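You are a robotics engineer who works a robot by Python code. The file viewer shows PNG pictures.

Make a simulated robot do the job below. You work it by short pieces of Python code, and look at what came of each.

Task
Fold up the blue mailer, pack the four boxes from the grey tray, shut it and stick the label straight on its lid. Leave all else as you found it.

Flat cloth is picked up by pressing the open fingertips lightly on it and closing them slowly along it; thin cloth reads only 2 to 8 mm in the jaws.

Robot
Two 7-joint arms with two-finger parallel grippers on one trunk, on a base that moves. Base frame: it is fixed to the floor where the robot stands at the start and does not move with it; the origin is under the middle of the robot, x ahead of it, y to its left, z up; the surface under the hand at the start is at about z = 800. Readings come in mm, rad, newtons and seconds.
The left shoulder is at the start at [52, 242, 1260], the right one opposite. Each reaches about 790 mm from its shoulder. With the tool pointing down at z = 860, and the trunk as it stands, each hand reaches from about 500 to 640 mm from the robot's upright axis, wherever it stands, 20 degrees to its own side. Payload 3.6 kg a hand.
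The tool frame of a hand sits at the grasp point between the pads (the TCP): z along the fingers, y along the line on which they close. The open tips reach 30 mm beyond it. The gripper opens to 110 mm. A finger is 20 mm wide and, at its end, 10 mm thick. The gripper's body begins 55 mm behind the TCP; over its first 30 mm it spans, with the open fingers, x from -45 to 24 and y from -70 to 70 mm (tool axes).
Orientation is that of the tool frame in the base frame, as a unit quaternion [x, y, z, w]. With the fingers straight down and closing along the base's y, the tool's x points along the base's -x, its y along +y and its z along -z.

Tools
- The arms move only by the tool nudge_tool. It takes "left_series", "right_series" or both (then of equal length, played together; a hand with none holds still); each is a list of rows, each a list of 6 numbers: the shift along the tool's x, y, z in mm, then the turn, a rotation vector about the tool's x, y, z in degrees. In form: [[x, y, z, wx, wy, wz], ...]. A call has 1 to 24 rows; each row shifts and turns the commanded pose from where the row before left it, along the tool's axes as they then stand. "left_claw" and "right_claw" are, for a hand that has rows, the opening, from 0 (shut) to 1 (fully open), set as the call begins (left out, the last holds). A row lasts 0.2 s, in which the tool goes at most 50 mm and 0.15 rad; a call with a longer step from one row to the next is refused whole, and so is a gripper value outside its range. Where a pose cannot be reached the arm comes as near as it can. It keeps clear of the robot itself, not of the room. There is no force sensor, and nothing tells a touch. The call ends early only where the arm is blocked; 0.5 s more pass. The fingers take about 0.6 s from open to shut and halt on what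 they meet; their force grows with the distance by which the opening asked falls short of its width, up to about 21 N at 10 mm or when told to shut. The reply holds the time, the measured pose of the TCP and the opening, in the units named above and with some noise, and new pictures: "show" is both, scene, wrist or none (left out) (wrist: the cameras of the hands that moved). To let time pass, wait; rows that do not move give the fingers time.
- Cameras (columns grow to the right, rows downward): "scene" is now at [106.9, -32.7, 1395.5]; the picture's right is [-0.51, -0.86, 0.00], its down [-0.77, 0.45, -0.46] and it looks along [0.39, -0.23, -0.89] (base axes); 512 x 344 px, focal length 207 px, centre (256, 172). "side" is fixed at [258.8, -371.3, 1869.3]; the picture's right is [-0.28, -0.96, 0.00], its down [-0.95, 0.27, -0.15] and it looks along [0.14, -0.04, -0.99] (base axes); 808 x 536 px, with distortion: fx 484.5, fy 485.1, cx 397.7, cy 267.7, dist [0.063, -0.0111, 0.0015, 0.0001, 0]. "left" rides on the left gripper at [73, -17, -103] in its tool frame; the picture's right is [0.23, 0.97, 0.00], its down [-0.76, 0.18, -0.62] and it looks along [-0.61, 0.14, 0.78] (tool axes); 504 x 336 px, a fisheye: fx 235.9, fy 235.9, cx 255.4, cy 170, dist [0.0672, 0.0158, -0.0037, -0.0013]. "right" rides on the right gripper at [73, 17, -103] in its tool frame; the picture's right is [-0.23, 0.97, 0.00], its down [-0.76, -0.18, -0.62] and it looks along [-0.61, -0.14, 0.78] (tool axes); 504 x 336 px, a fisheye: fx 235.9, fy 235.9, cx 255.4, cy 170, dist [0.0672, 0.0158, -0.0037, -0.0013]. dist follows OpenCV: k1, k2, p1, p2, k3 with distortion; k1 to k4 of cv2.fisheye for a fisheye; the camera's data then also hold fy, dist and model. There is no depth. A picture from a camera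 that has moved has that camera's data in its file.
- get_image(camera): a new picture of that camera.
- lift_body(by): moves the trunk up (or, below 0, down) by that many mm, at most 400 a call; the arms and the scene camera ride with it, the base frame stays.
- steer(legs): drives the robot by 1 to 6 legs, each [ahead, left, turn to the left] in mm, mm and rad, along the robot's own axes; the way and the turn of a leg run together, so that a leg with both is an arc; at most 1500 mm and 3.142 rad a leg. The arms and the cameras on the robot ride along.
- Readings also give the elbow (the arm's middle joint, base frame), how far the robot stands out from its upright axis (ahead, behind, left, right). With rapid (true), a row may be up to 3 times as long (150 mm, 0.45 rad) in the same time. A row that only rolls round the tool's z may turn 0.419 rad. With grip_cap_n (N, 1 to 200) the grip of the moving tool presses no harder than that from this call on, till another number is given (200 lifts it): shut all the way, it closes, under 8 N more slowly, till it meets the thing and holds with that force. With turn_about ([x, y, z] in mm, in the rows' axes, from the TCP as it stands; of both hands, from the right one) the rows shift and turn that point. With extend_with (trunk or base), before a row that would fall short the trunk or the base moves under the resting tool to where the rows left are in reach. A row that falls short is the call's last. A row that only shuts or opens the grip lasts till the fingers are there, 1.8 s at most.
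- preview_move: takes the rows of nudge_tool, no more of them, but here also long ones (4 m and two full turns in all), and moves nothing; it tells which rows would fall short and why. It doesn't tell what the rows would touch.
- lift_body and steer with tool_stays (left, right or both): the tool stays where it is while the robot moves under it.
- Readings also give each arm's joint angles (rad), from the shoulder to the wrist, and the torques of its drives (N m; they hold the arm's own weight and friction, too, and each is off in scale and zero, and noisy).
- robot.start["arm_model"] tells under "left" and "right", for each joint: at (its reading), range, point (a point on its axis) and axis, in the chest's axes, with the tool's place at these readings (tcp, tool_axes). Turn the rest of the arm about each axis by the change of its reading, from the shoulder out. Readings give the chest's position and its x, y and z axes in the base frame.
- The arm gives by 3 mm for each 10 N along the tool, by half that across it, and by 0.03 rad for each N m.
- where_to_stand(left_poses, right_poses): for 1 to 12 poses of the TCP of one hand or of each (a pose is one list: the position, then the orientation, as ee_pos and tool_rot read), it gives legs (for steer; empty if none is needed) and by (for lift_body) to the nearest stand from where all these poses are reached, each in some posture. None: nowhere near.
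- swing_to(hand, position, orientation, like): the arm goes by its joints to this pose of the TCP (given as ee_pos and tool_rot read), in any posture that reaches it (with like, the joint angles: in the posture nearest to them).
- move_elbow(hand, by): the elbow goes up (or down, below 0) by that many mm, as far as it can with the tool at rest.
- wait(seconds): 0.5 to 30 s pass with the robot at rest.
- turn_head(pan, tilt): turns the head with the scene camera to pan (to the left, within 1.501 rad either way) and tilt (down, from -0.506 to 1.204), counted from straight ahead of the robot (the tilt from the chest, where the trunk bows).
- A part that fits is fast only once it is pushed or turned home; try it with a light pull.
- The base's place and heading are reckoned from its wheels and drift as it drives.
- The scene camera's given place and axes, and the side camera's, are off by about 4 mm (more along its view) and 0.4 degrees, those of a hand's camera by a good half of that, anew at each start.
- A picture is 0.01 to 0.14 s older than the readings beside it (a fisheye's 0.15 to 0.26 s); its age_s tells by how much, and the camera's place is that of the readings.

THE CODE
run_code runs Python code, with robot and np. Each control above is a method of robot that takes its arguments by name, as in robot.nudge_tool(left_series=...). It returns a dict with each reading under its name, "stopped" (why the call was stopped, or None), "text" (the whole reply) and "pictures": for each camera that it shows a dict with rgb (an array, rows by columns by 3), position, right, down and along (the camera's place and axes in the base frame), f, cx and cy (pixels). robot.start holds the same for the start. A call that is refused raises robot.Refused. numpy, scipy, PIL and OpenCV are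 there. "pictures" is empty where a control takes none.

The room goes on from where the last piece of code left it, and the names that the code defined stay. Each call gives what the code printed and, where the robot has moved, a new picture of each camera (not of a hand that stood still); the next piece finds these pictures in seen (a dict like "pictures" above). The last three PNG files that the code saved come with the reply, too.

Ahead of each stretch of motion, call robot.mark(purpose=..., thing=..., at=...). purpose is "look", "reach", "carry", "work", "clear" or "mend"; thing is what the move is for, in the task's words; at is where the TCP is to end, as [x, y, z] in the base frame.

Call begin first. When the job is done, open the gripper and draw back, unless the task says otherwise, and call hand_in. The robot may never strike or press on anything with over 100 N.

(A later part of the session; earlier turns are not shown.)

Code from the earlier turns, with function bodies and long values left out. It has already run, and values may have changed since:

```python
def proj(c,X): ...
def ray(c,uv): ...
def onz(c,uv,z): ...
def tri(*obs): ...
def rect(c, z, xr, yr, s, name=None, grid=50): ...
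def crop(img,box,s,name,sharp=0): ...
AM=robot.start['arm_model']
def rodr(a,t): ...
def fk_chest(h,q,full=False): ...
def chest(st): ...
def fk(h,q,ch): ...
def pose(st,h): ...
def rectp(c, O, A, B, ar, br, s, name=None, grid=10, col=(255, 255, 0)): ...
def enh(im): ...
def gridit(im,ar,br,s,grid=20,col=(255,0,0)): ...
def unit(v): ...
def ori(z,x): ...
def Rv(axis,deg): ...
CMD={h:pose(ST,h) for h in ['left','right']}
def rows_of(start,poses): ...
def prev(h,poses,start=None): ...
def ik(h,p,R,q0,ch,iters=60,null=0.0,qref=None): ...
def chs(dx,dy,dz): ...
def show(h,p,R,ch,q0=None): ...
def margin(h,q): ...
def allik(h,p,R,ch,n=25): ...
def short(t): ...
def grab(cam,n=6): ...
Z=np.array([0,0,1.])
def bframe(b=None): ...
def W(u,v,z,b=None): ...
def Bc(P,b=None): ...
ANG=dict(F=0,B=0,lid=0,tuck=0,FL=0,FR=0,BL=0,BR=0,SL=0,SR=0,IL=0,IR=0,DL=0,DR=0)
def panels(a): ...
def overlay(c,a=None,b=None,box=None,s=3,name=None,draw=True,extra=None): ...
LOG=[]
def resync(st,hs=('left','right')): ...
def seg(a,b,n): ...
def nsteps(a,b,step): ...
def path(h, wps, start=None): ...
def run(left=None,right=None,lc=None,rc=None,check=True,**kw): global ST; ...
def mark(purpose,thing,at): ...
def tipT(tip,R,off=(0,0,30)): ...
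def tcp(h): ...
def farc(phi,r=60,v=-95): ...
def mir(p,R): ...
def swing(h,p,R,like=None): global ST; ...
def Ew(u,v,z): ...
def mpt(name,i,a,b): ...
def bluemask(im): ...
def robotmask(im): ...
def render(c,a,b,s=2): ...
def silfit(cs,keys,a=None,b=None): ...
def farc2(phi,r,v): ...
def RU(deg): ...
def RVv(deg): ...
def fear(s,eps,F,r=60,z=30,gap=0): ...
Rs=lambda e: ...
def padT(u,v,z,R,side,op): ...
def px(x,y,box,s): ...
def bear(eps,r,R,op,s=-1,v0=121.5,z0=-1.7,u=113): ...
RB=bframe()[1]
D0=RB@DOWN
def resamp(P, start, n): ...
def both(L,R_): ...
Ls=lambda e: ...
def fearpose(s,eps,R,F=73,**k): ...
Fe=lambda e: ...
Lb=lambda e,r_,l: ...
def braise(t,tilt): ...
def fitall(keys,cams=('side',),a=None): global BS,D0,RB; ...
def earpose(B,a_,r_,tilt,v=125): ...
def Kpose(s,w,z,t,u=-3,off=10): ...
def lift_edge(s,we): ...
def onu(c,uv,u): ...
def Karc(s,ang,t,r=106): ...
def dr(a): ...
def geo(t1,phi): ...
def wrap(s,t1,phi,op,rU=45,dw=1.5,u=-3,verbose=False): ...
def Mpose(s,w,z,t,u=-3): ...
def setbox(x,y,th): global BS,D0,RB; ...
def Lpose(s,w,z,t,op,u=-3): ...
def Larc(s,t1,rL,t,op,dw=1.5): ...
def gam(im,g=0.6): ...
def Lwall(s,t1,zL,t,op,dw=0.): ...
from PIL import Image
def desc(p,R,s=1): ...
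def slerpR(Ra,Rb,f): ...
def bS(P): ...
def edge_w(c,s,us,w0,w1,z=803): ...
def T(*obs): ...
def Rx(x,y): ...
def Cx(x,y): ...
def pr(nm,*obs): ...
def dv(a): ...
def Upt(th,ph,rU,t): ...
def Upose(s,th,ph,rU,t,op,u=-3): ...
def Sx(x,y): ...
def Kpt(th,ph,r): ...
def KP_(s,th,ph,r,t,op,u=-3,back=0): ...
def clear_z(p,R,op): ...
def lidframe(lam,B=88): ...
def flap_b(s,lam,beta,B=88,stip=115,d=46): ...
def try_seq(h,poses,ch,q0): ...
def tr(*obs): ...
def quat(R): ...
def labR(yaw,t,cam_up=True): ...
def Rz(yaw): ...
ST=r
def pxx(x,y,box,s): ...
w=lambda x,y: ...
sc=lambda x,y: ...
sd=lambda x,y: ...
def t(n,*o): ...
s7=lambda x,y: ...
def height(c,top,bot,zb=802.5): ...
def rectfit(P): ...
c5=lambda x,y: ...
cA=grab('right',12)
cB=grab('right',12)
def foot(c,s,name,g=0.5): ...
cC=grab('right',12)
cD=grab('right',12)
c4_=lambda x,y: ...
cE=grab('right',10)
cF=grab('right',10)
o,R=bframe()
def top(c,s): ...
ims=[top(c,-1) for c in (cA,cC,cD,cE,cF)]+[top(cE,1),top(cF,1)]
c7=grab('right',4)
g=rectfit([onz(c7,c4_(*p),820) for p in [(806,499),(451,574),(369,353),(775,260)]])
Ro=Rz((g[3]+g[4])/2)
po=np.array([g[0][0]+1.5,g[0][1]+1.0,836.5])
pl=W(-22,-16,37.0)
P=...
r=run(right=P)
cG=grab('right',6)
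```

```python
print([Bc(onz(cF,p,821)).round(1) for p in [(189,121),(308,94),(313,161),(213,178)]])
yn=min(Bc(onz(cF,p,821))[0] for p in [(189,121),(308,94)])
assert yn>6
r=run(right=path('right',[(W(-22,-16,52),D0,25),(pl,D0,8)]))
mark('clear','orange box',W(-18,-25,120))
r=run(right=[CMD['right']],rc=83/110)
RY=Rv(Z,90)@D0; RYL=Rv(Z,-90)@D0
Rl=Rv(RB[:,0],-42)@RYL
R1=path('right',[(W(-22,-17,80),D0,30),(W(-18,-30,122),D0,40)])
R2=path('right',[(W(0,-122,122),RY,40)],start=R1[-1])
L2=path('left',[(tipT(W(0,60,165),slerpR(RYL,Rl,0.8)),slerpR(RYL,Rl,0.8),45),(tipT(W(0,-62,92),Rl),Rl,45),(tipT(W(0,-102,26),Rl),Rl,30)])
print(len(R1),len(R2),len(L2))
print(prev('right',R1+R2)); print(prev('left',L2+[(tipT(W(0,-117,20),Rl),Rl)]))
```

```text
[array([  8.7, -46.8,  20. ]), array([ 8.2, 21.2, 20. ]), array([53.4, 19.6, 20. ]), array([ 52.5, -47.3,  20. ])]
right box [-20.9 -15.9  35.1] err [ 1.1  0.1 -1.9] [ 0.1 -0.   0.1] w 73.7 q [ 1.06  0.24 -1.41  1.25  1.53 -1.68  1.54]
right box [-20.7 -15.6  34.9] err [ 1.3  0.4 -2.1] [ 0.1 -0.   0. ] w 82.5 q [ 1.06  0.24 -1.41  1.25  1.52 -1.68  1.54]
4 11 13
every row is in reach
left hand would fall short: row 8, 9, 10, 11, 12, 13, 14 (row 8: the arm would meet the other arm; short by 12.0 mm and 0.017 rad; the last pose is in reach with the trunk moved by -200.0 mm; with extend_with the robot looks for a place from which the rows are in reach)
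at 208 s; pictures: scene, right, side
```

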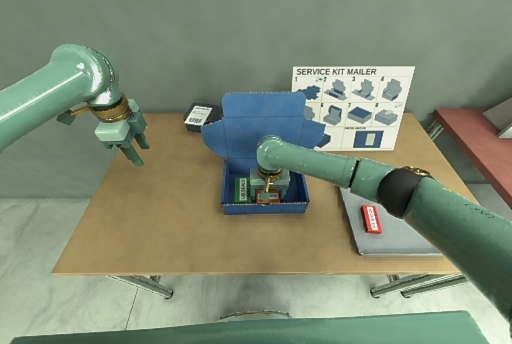

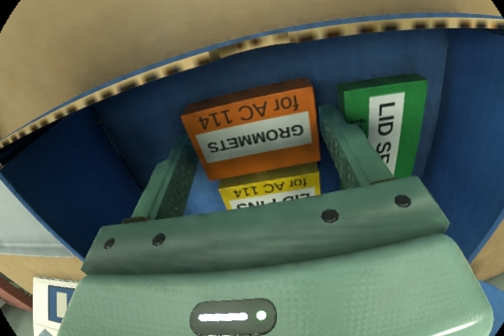

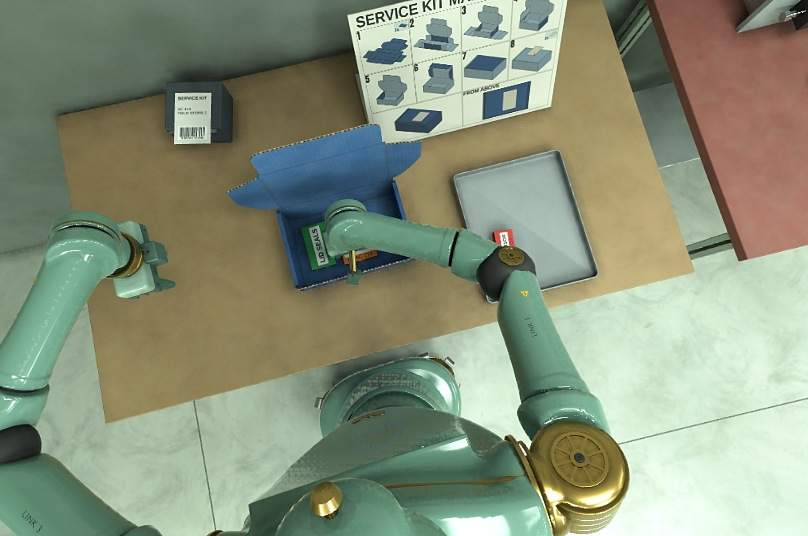

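```python
q=np.array(ST['left_joint angles']); ch=chest(ST)
Lp=L2+[(tipT(W(0,-117,20),Rl),Rl)]
for p,R in Lp:
    q,e,a=ik('left',p,R,q,ch,60,0.2); print(Bc(p).round(),round(e,1),round(a,3),q.round(2))
print(np.array(AM['left']['range']).T)
Rall=R1+R2+[R2[-1]]*4; Lall=[CMD['left']]*(len(Rall)-len(Lp))+Lp
print(robot.preview_move(left_series=rows_of(CMD['left'],Lall),right_series=rows_of(CMD['right'],Rall))['text'])
```

```text
[ -5. 277. 230.] 0.0 0.0 [ 1.27  0.75 -1.15  1.65  2.06 -2.05 -0.05]
[ -4. 237. 222.] 0.0 0.0 [ 1.24  0.69 -1.12  1.64  2.03 -1.96 -0.07]
[ -3. 197. 214.] 0.0 0.0 [ 1.2   0.63 -1.1   1.62  1.98 -1.86 -0.1 ]
[ -2. 157. 206.] 0.0 0.0 [ 1.16  0.56 -1.09  1.59  1.94 -1.76 -0.13]
[ -1. 117. 198.] 0.0 0.0 [ 1.12  0.49 -1.07  1.55  1.89 -1.66 -0.18]
[ -0.  77. 190.] 0.0 0.0 [ 1.08  0.41 -1.06  1.5   1.85 -1.55 -0.25]
[ -0.  47. 171.] 0.0 0.0 [ 1.04  0.34 -1.06  1.44  1.78 -1.48 -0.29]
[ -0.  17. 152.] 0.0 0.0 [ 1.    0.26 -1.05  1.36  1.72 -1.42 -0.35]
[  0. -12. 133.] 0.0 0.0 [ 0.97  0.17 -1.04  1.27  1.67 -1.36 -0.42]
[  0. -42. 114.] 0.0 0.0 [ 0.93  0.07 -1.01  1.15  1.62 -1.3  -0.5 ]
[  0. -55.  92.] 0.0 0.0 [ 0.9   0.   -0.98  1.05  1.57 -1.27 -0.58]
[  0. -69.  70.] 0.0 0.0 [ 0.87 -0.08 -0.92  0.92  1.51 -1.25 -0.67]
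[  0. -82.  48.] 0.0 0.0 [ 0.85 -0.17 -0.84  0.76  1.44 -1.22 -0.79]
[  0. -97.  42.] 0.0 0.0 [ 0.86 -0.26 -0.74  0.64  1.36 -1.2  -0.87]
[[-1.15192 -0.40143 -2.56563  0.03491 -2.86234 -2.86234 -3.00197]
 [ 2.96706  2.56563  2.56563  2.51327  2.86234  2.86234  3.00197]]
every row is in reach
at 208 s; pictures: scene, side
```

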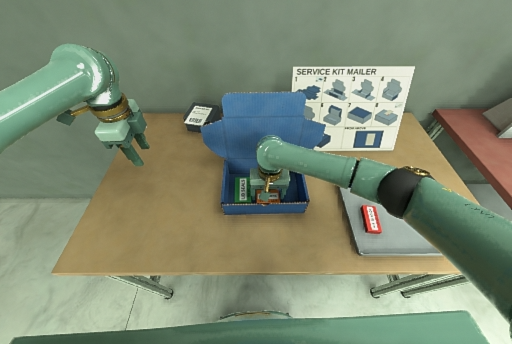

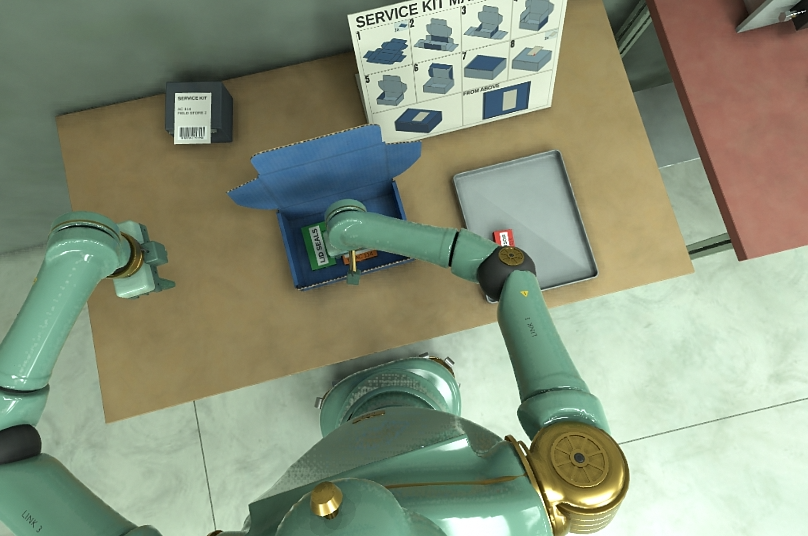

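```python
r=run(right=R1)
mark('mend','right inner wall of the blue mailer: press it out and its top down',W(0,-122,107))
Lg=L2[:10]
R2b=R2+path('right',[(W(0,-122.5,114),RY,10)],start=R2[-1])
r=run(left=[CMD['left']]*2+Lg,right=R2b,lc=0,rc=0)
cl=grab('left',6); cr2=grab('right',4)
overlay(cl,s=2.5,name='a.png'); overlay(cr2,s=2.5,name='b.png')
```

```text
right box [-17.7 -29.5 121.7] err [ 0.3  0.5 -0.3] [ 0.1 -0.   0. ] w 82.5 q [ 1.2   0.34 -1.38  1.46  1.74 -1.88  1.7 ]
left box [ -4.4 -42.1 115.6] err [-4.4 -0.1  1.3] [-0.1 -0.3 -0.4] w 0.1 q [ 0.92  0.08 -1.    1.18  1.61 -1.32 -0.49]
right box [  -0.5 -120.5  113.6] err [-0.5  2.  -0.4] [-0.2 -0.1  0.1] w 0.1 q [ 1.1   0.52 -1.22  1.5   1.71 -1.93 -0.04]
at 212 s; pictures: scene, right, left, side, a.png, b.png
```

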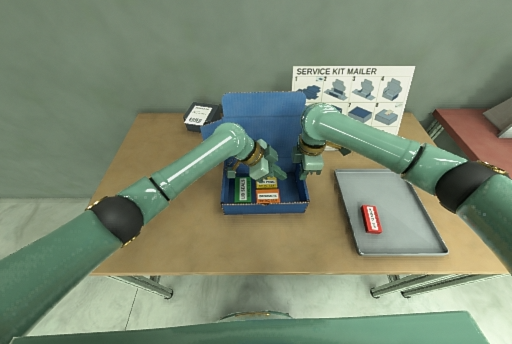

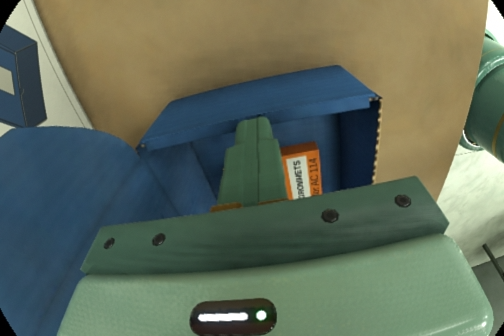

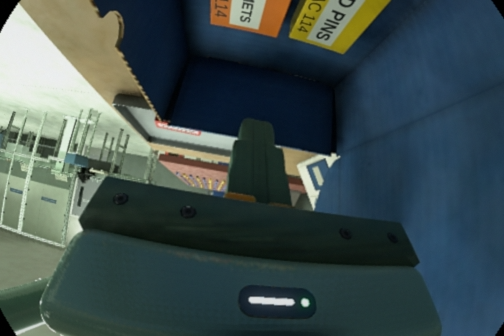

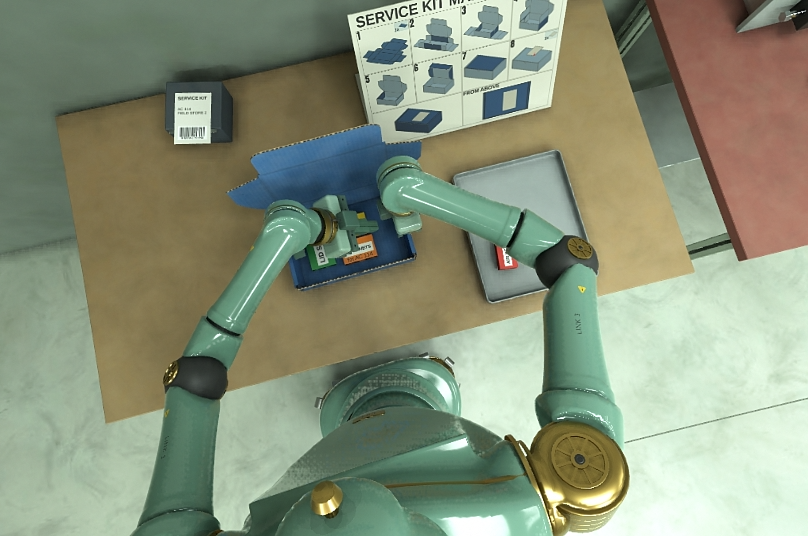

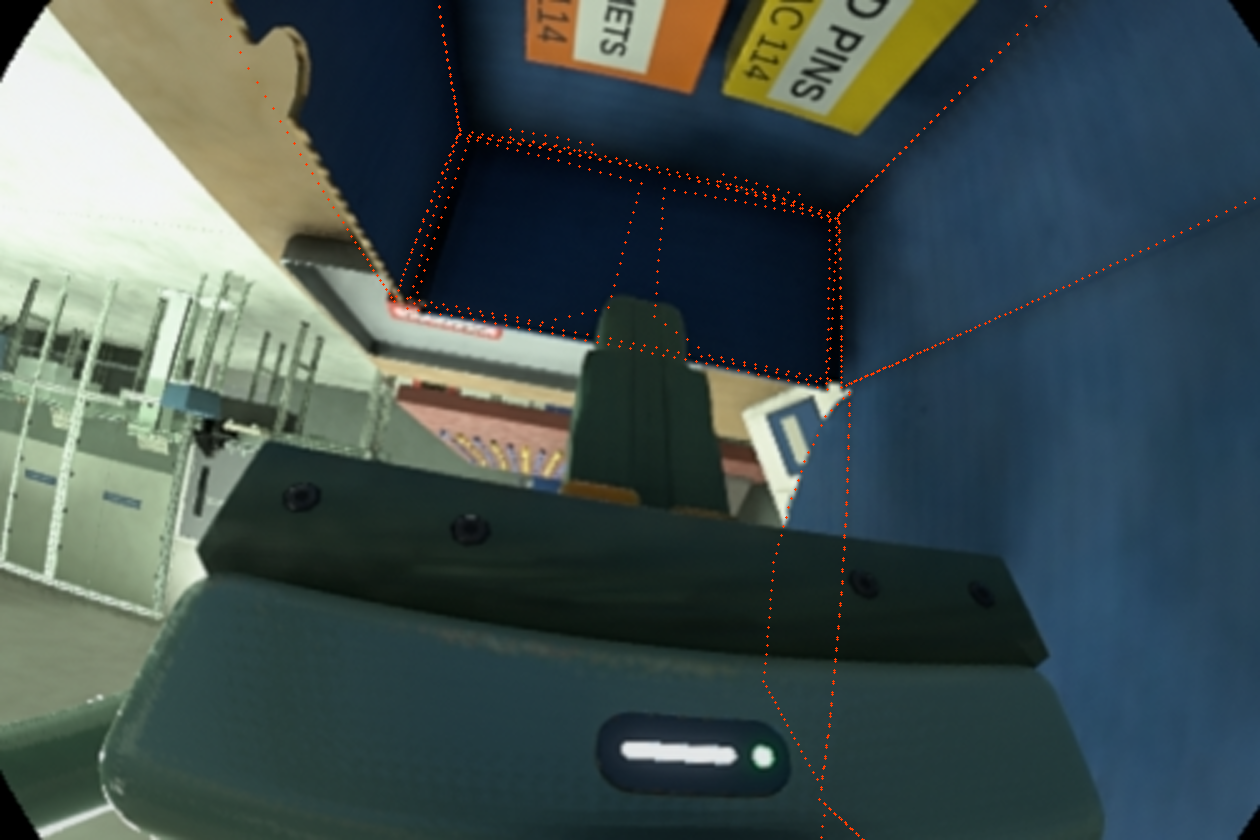

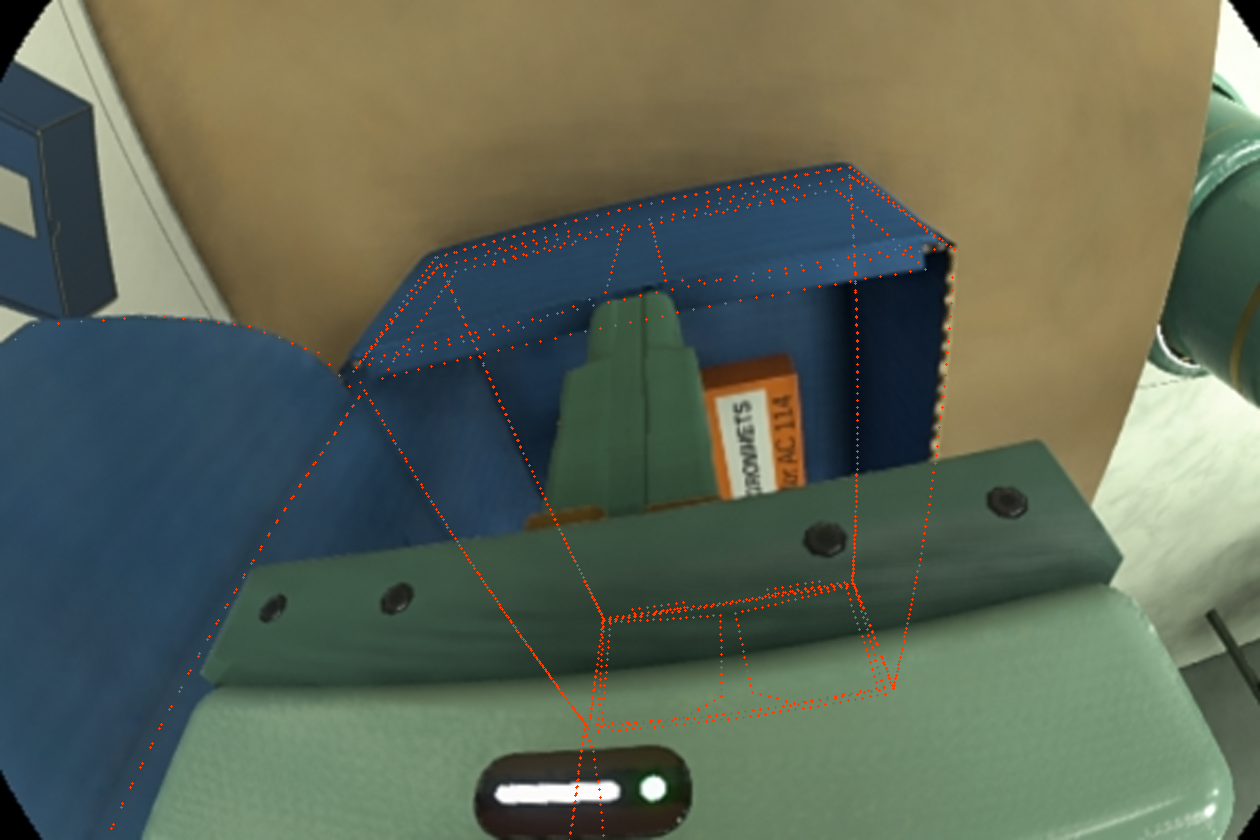

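```python
pm,Rm=pose(ST,'left'); CMD['left']=(CMD['left'][0]+[-4,0,1],Rv([-0.1,-0.3,-0.4]/np.linalg.norm([0.1,0.3,0.4]),0.5)@CMD['left'][1])
L=path('left',[(tipT(W(0,-98,32),Rl),Rl,28),(tipT(W(0,-107,23),Rl),Rl,8)])
Rr=path('right',[(W(0,-121.5,106),RY,4)])
r=run(left=L,right=Rr)
cl1=grab('left',8)
crop(gam(cl1['rgb'],0.5),(90,20,420,200),4,'a.png')
```

```text
left box [  0.3 -87.2  43.8] err [ 0.3 -0.3 -1.5] [-0.1  0.3  0.1] w 0.1 q [ 0.91 -0.16 -0.97  0.71  1.56 -1.14 -0.82]
right box [   0.5 -119.4  110.2] err [0.5 2.1 4.2] [-0.2 -0.1  0.1] w 0.1 q [ 1.09  0.52 -1.22  1.49  1.7  -1.92 -0.05]
at 214 s; pictures: scene, right, left, side, a.png
```

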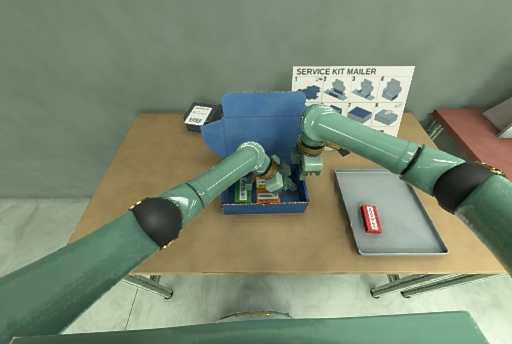

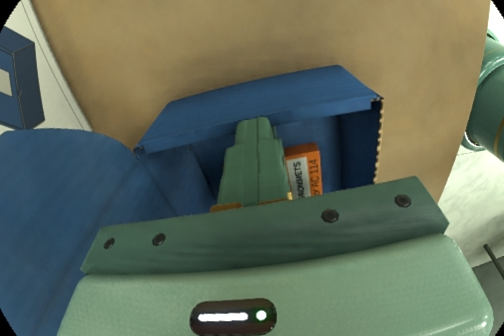

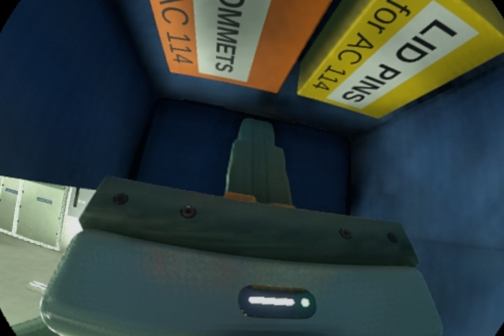

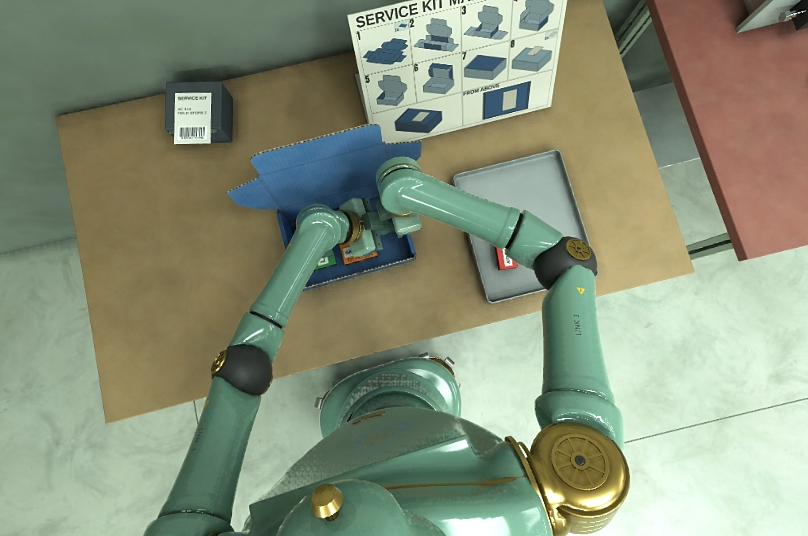

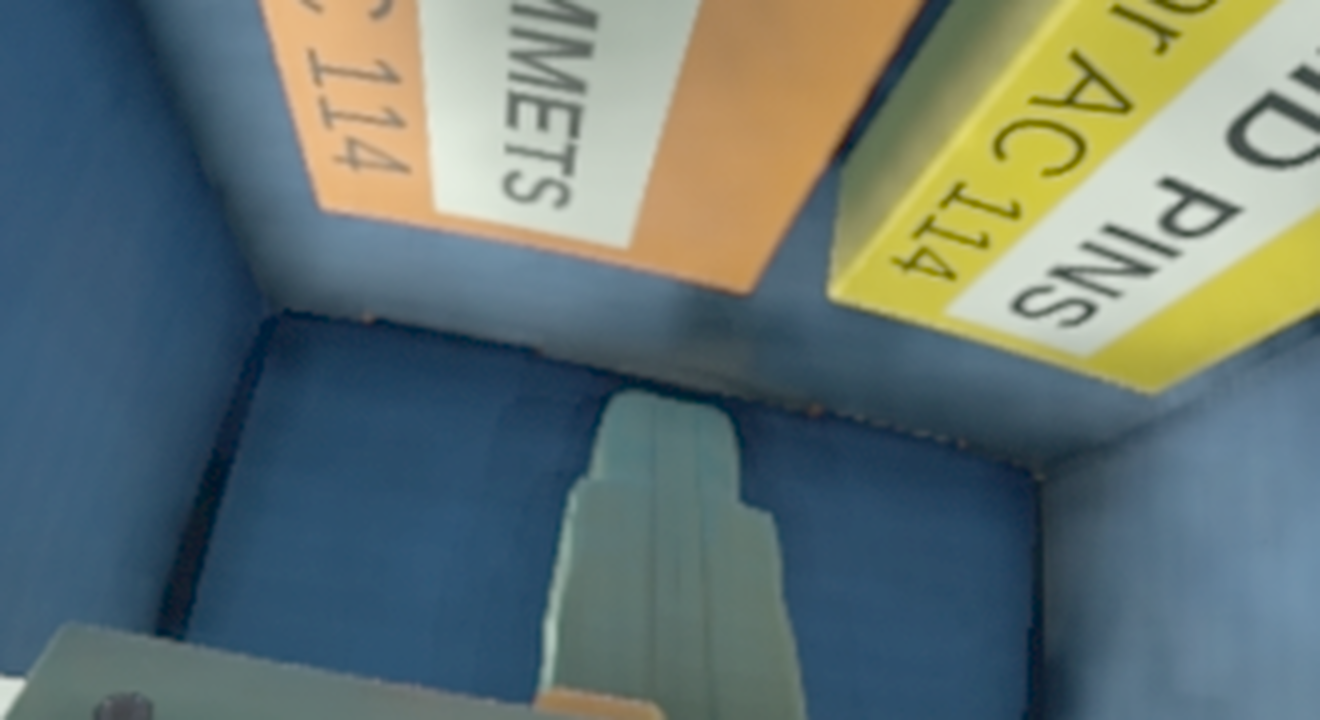

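```python
L=path('left',[(tipT(W(0,-113,23),Rl),Rl,6),(tipT(W(0,-117,22),Rl),Rl,2),(tipT(W(0,-118,20),Rl),Rl,1.2)])
Rr=path('right',[(W(0,-121.5,106),RY,4)])*2+path('right',[(W(0,-121.5,99),RY,2.4)])
r=run(left=L,right=Rr)
cl2=grab('left',8)
def footw(c,name=None):
    o,R=bframe(); return rectp(dict(c,rgb=gam(c['rgb'],0.45)),W(0,-119,0),-R[:,0],Z,(-90,90),(-12,22),7,None,0)
Image.fromarray(np.vstack([footw(cl),footw(cl1),footw(cl2)])).save('a.png')
```

```text
left box [  0.7 -95.3  42.4] err [0.7 2.6 0.1] [0.5 0.3 0.3] w 0.1 q [ 0.93 -0.21 -0.97  0.63  1.56 -1.12 -0.85]
right box [   1.2 -119.9  109. ] err [ 1.2  1.6 10. ] [-0.5 -0.3  0.1] w 0.1 q [ 1.09  0.51 -1.22  1.48  1.69 -1.92 -0.05]
at 216 s; pictures: scene, left, side, a.png
```

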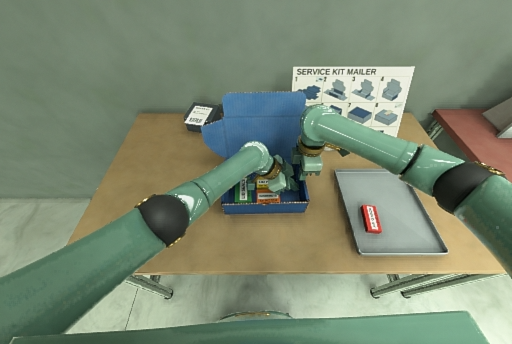

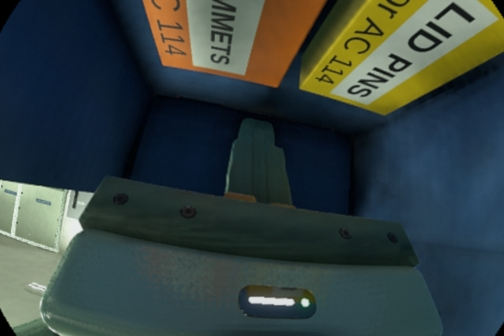

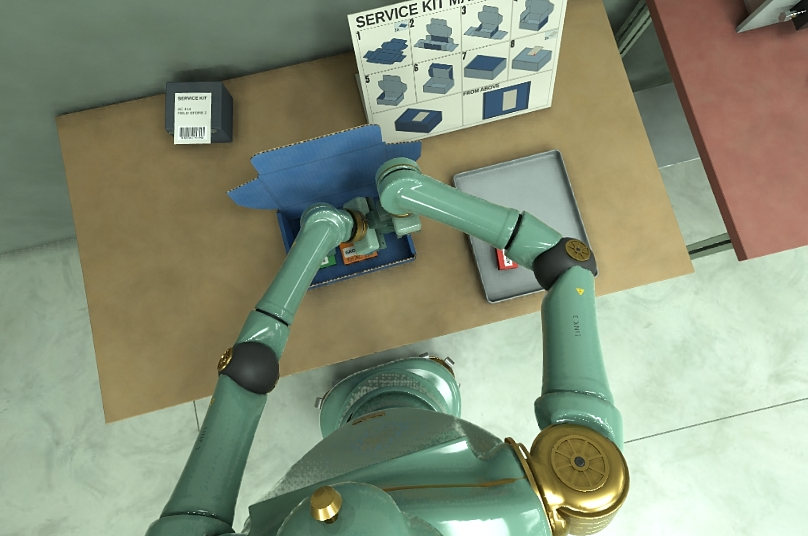

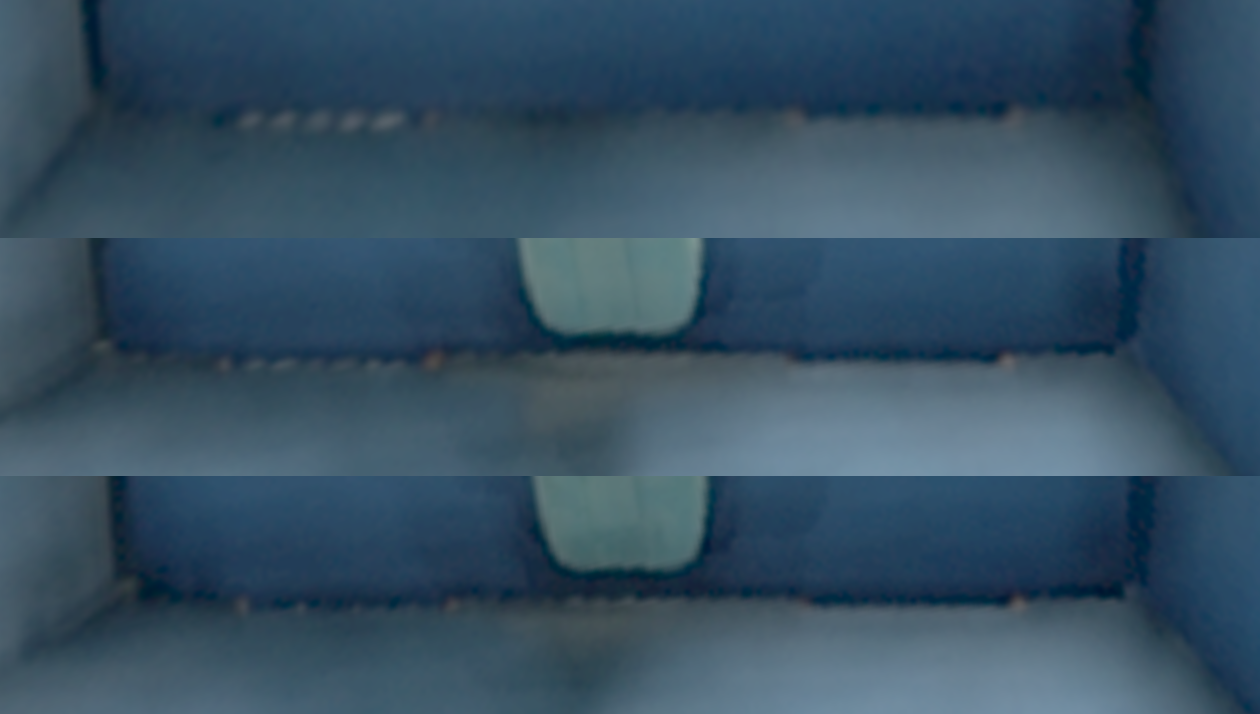

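```python
r=run(left=path('left',[(tipT(W(0,-120,18.5),Rl),Rl,1.3)]),right=path('right',[(W(0,-121.5,96),RY,1.5)]))
cl3=grab('left',8)
mark('clear','right wall of the blue mailer',W(0,-122,116))
L=path('left',[(tipT(W(0,-108,23),Rl),Rl,7),(tipT(W(0,-98,32),Rl),Rl,14)])
Rr=[CMD['right']]*3+path('right',[(W(0,-121.5,116),RY,7)])
r=run(left=L,right=Rr)
cl4=grab('left',10)
Image.fromarray(np.vstack([footw(cl),footw(cl2),footw(cl3),footw(cl4)])).save('a.png')
```

```text
left box [  1.8 -95.4  40.1] err [ 1.8  4.5 -0.7] [0.4 0.3 0.2] w 0.1 q [ 0.93 -0.22 -0.96  0.6   1.56 -1.12 -0.87]
right box [   1.2 -119.9  108.9] err [ 1.2  1.6 12.9] [-0.6 -0.4  0.1] w 0.1 q [ 1.09  0.51 -1.22  1.48  1.69 -1.92 -0.06]
left box [  0.8 -79.2  54.9] err [ 0.8 -1.3  0.6] [-0.2  0.4  0. ] w 0.1 q [ 0.9  -0.11 -0.98  0.82  1.55 -1.18 -0.74]
right box [  -0.4 -121.2  115.7] err [-0.4  0.3 -0.3] [-0.2 -0.1  0.1] w 0.1 q [ 1.1   0.52 -1.22  1.51  1.72 -1.93 -0.04]
at 219 s; pictures: scene, right, left, side, a.png
```

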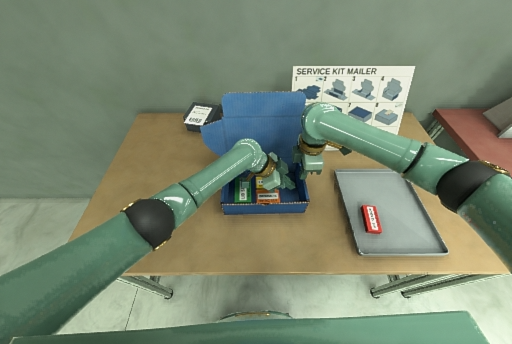

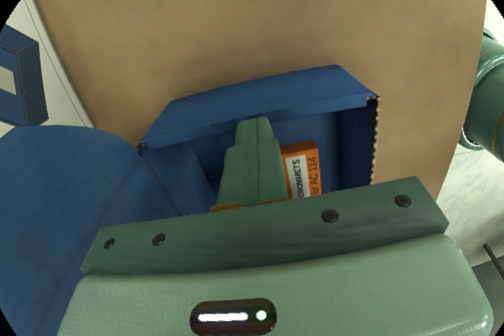

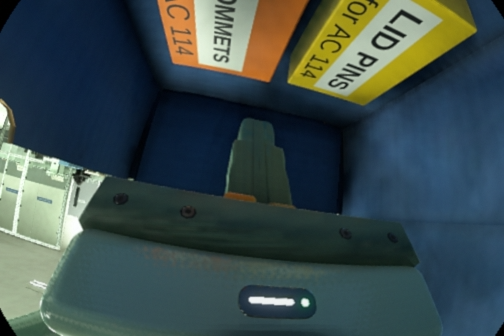

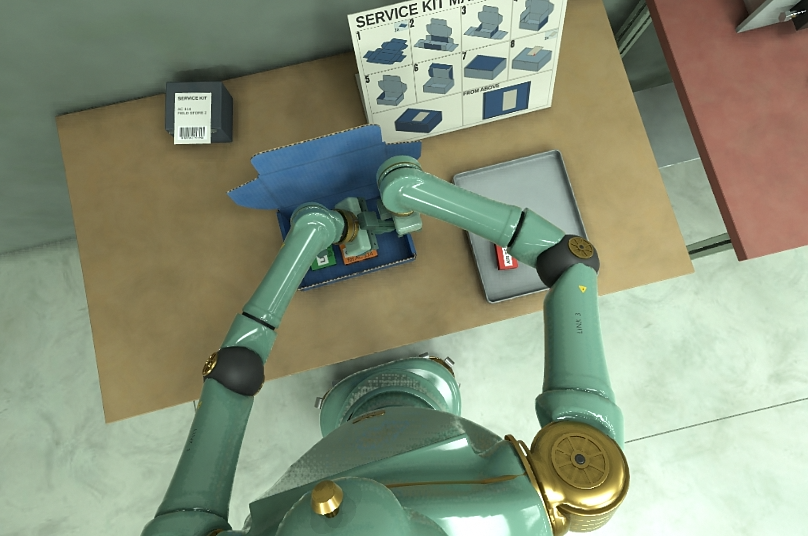

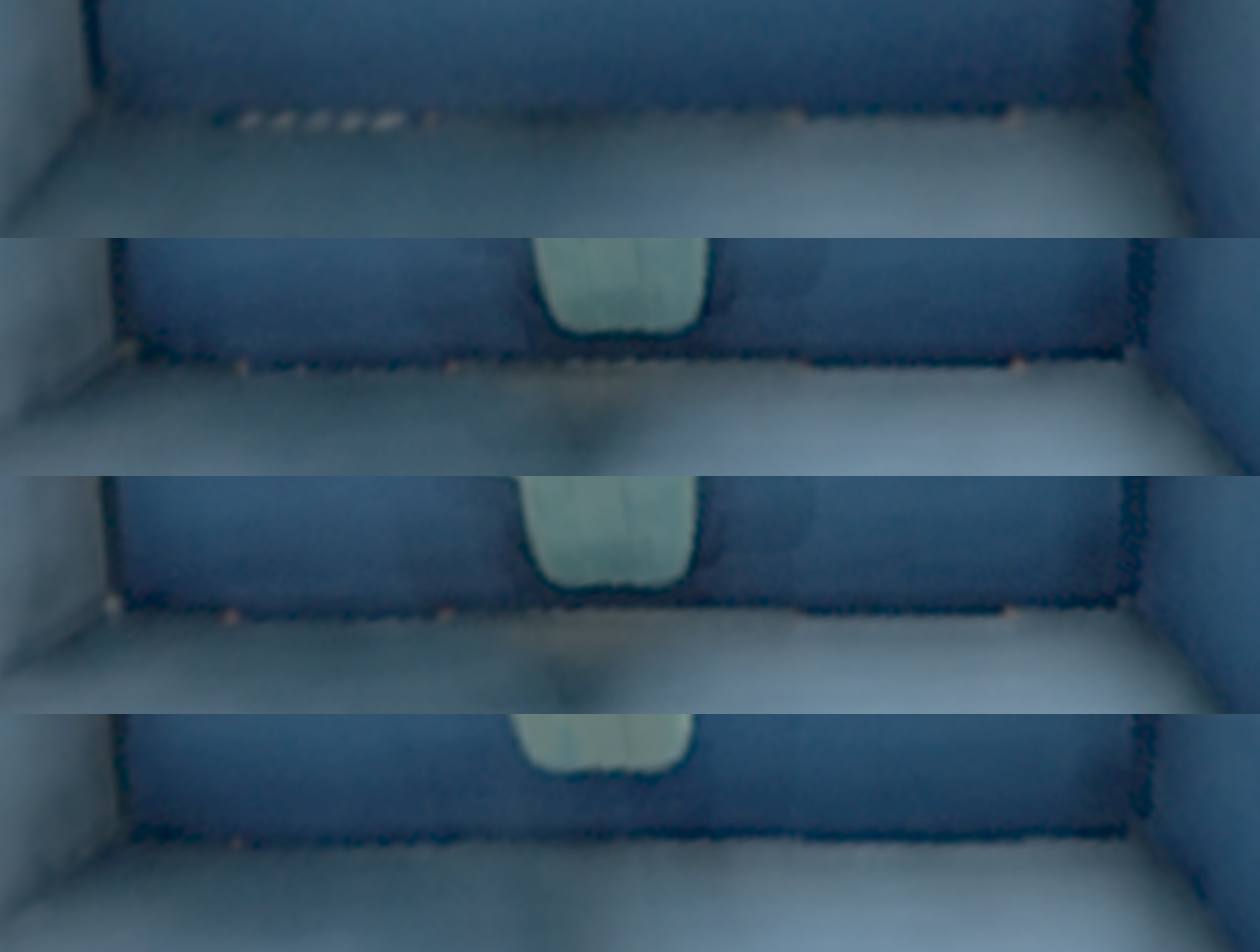

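```python
def flapW(s,lam,beta,B=87,stip=115,d=50,gam_=6):
    p,R=flap_b(s,lam,beta,B,stip,d)
    tip=p+30*R[:,2]; R=R@Rv([0,1,0],-gam_)
    return W(*(tip-30*R[:,2])),RB@R
p0,R0=flapW(1,93,0); print(Bc(p0).round(1),(RB.T@R0).round(2))
Lw=(p0-R0[:,2]*50+RB@[-25,12,0],R0)
Rr_=Rv(Z,90)@Rz(-9.5); pr_=np.array([385.0,-655.5,838.0])
L=path('left',[(tipT(W(0,-55,98),Rl),Rl,35),(tipT(W(0,60,175),slerpR(R0,Rl,0.6)),slerpR(R0,Rl,0.6),48),(W(12,178,255),R0,48),(Lw[0],R0,35)])
Rr=path('right',[(W(-10,-150,128),RY,30),(np.array([400,-635,912]),Rr_,40),(pr_+[0,0,50],Rr_,25)])
mark('reach','red box from the grey tray',pr_)
print(len(L),len(Rr))
r=run(left=L,right=Rr,lc=30/110,rc=102/110)
c7=grab('right',4); crop(c7['rgb'],(110,0,400,260),4,'a.png',0.3)
```

```text
[ 92.9 171.1 221.8] [[-0.01  1.   -0.05]
 [ 0.99  0.   -0.1 ]
 [-0.1  -0.05 -0.99]]
11 9
left box [ 72.9 187.2 272. ] err [ 2.4 -1.2  0.5] [-0.1  0.3  0. ] w 30.0 q [ 1.47  0.35 -1.18  1.11  2.15 -2.18 -0.1 ]
right box [-112.8 -326.7   86.3] err [ 0.   1.2 -0.7] [0.  0.  0.2] w 102.0 q [ 0.79  1.19 -1.11  1.89  1.63 -1.57 -0.26]
at 221 s; pictures: scene, right, left, side, a.png
```

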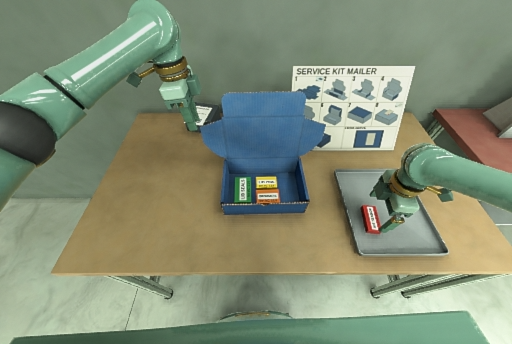

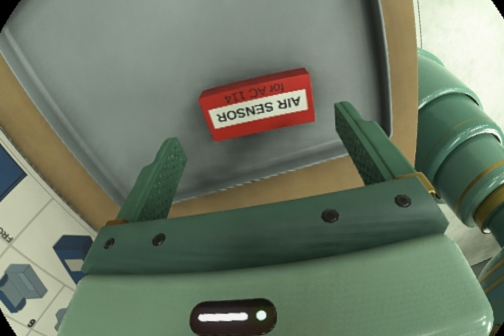

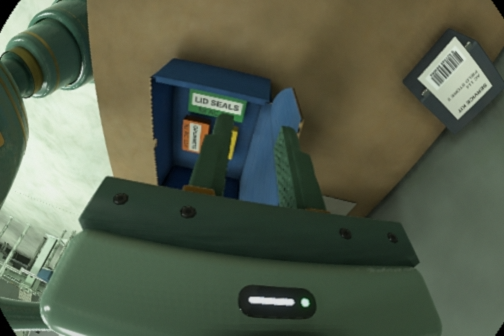

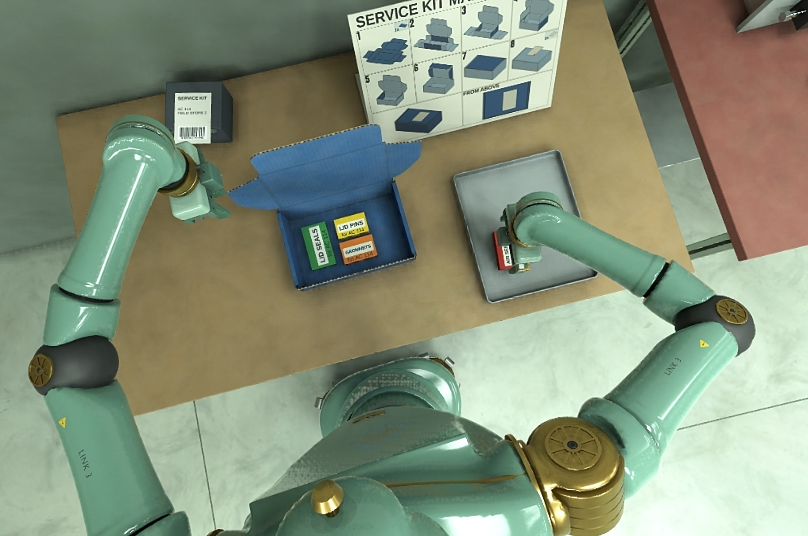

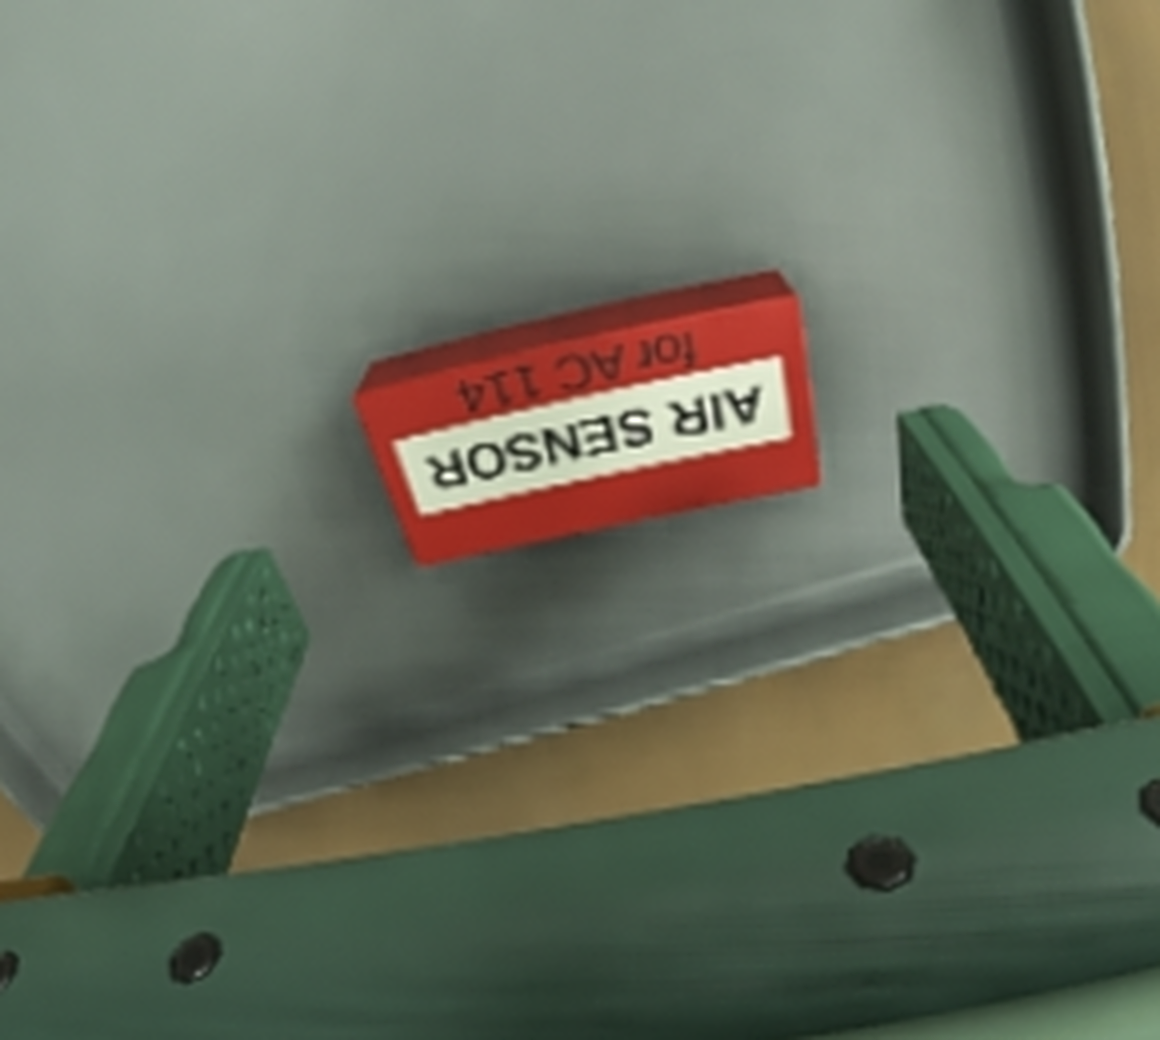

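```python
g=rectfit([onz(c7,c4_(*p),824) for p in [(419,567),(354,399),(797,292),(822,486)]]); print(g)
Rr_=Rv(Z,90)@Rz(g[3]); pr_=np.array([g[0][0],g[0][1]+1.0,838.0])
assert abs(pr_[1]+655.5)<6 and abs(pr_[0]-385)<6 and abs(g[3]+9.5)<3
r=run(right=path('right',[(pr_+[0,0,15],Rr_,25),(pr_,Rr_,15)]))
r=run(right=[CMD['right']],rc=77/110)
assert 79<r['right_gripper_width']<90
pl=W(6,-80,38.5)
mark('carry','red box into the blue mailer',pl)
P=path('right',[(pr_+[3,3,45],Rr_,30),(pr_+[35,60,98],Rr_,42),(W(-20,-135,136),RY,48),(W(0,-86,128),RY,40),(W(5,-80,100),RY,30)])
r=run(right=P)
cG=grab('right',6); overlay(cG,s=2.5,name='a.png')
cs=grab('side'); 
print([Bc(onz(cs,p,820),BS).round(1) for p in [(372,236),(378,256),(343,265),(338,243)]])
```

```text
(array([ 382.9, -655.6,  824. ]), np.float64(83.8), np.float64(39.3), np.float64(-8.6), np.float64(-8.8))
right box [-114.2 -325.6   36.5] err [ 0.7  1.4 -0.5] [ 0.1  0.2 -0.2] w 102.0 q [ 0.71  1.12 -1.13  1.78  1.52 -1.46 -0.34]
right box [-114.3 -325.7   36.4] err [ 0.6  1.3 -0.6] [ 0.1  0.2 -0.2] w 83.6 q [ 0.71  1.12 -1.13  1.78  1.52 -1.46 -0.34]
right box [  4.9 -76.7  97.4] err [-0.   3.3 -2.6] [-0.2  0.1 -0.1] w 83.5 q [ 1.1   0.39 -1.25  1.39  1.66 -1.89 -0.03]
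[array([ -5.8, -53.3,  19. ]), array([-52.6, -54.3,  19. ]), array([-51.3,  24.8,  19. ]), array([-0.8, 23. , 19. ])]
at 226 s; pictures: scene, right, side, a.png
```

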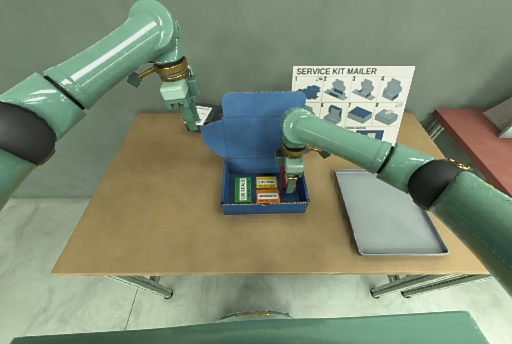

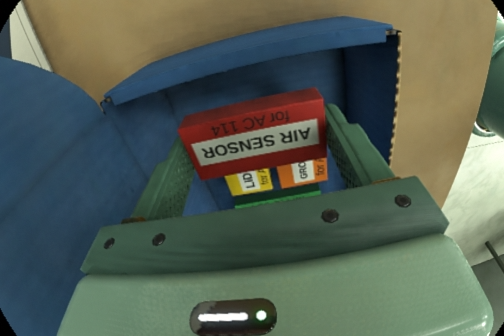

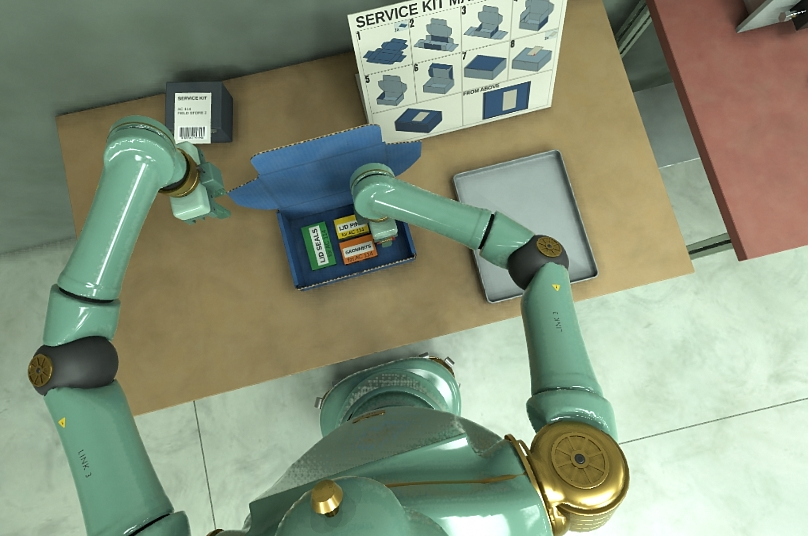

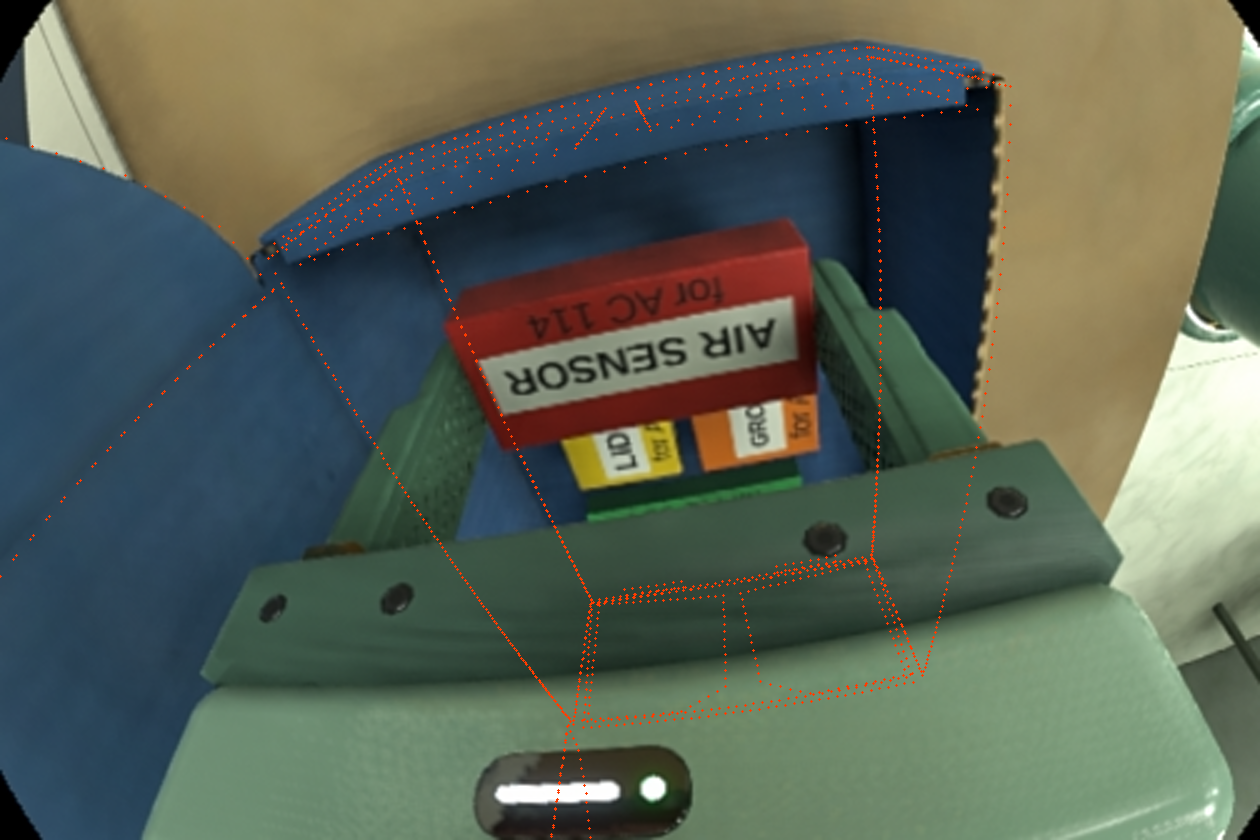

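```python
pl=W(5,-80.5,39.3)
r=run(right=path('right',[(W(5,-80.5,54),RY,25),(pl,RY,8)]))
cH=grab('right',3); overlay(cH,s=2.5,name='a.png',draw=False)
mark('clear','red box',W(5,-85,125))
r=run(right=[CMD['right']],rc=95/110)
p1,R1_=flapW(-1,93,0)
Rw=(p1-R1_[:,2]*50+RB@[-25,-12,0],R1_)
r=run(right=path('right',[(W(5,-81,85),RY,30),(W(4,-90,128),RY,40)]))
mark('reach','right dust flap of the blue mailer',p1)
r=run(right=path('right',[(W(8,-175,235),R1_,48),(Rw[0],R1_,40)]),rc=30/110)
cs=grab('side');cc=grab('scene');cr=grab('right');cl=grab('left')
ANG.update(B=86,F=87)
overlay(cl,s=2.5,name='b.png'); overlay(cr,s=2.5,name='c.png')
```

```text
right box [  5.  -79.   36.7] err [-0.   1.5 -2.6] [-0.2  0.  -0.1] w 83.5 q [ 1.01  0.34 -1.25  1.24  1.5  -1.74 -0.18]
right box [  5.  -79.   36.5] err [-0.   1.5 -2.8] [-0.2  0.1 -0.1] w 95.7 q [ 1.01  0.34 -1.25  1.24  1.5  -1.74 -0.18]
right box [  6.  -89.7 126.3] err [ 2.   0.2 -1.7] [-0.2  0.  -0.1] w 95.7 q [ 1.14  0.44 -1.24  1.46  1.74 -1.96  0.02]
right box [  71.9 -185.1  274.1] err [1.4 3.2 2.6] [-0.   0.1  0.1] w 29.6 q [ 1.42  0.55 -1.12  1.21  2.17 -2.23 -0.16]
at 230 s; pictures: scene, right, side, a.png, b.png, c.png
```

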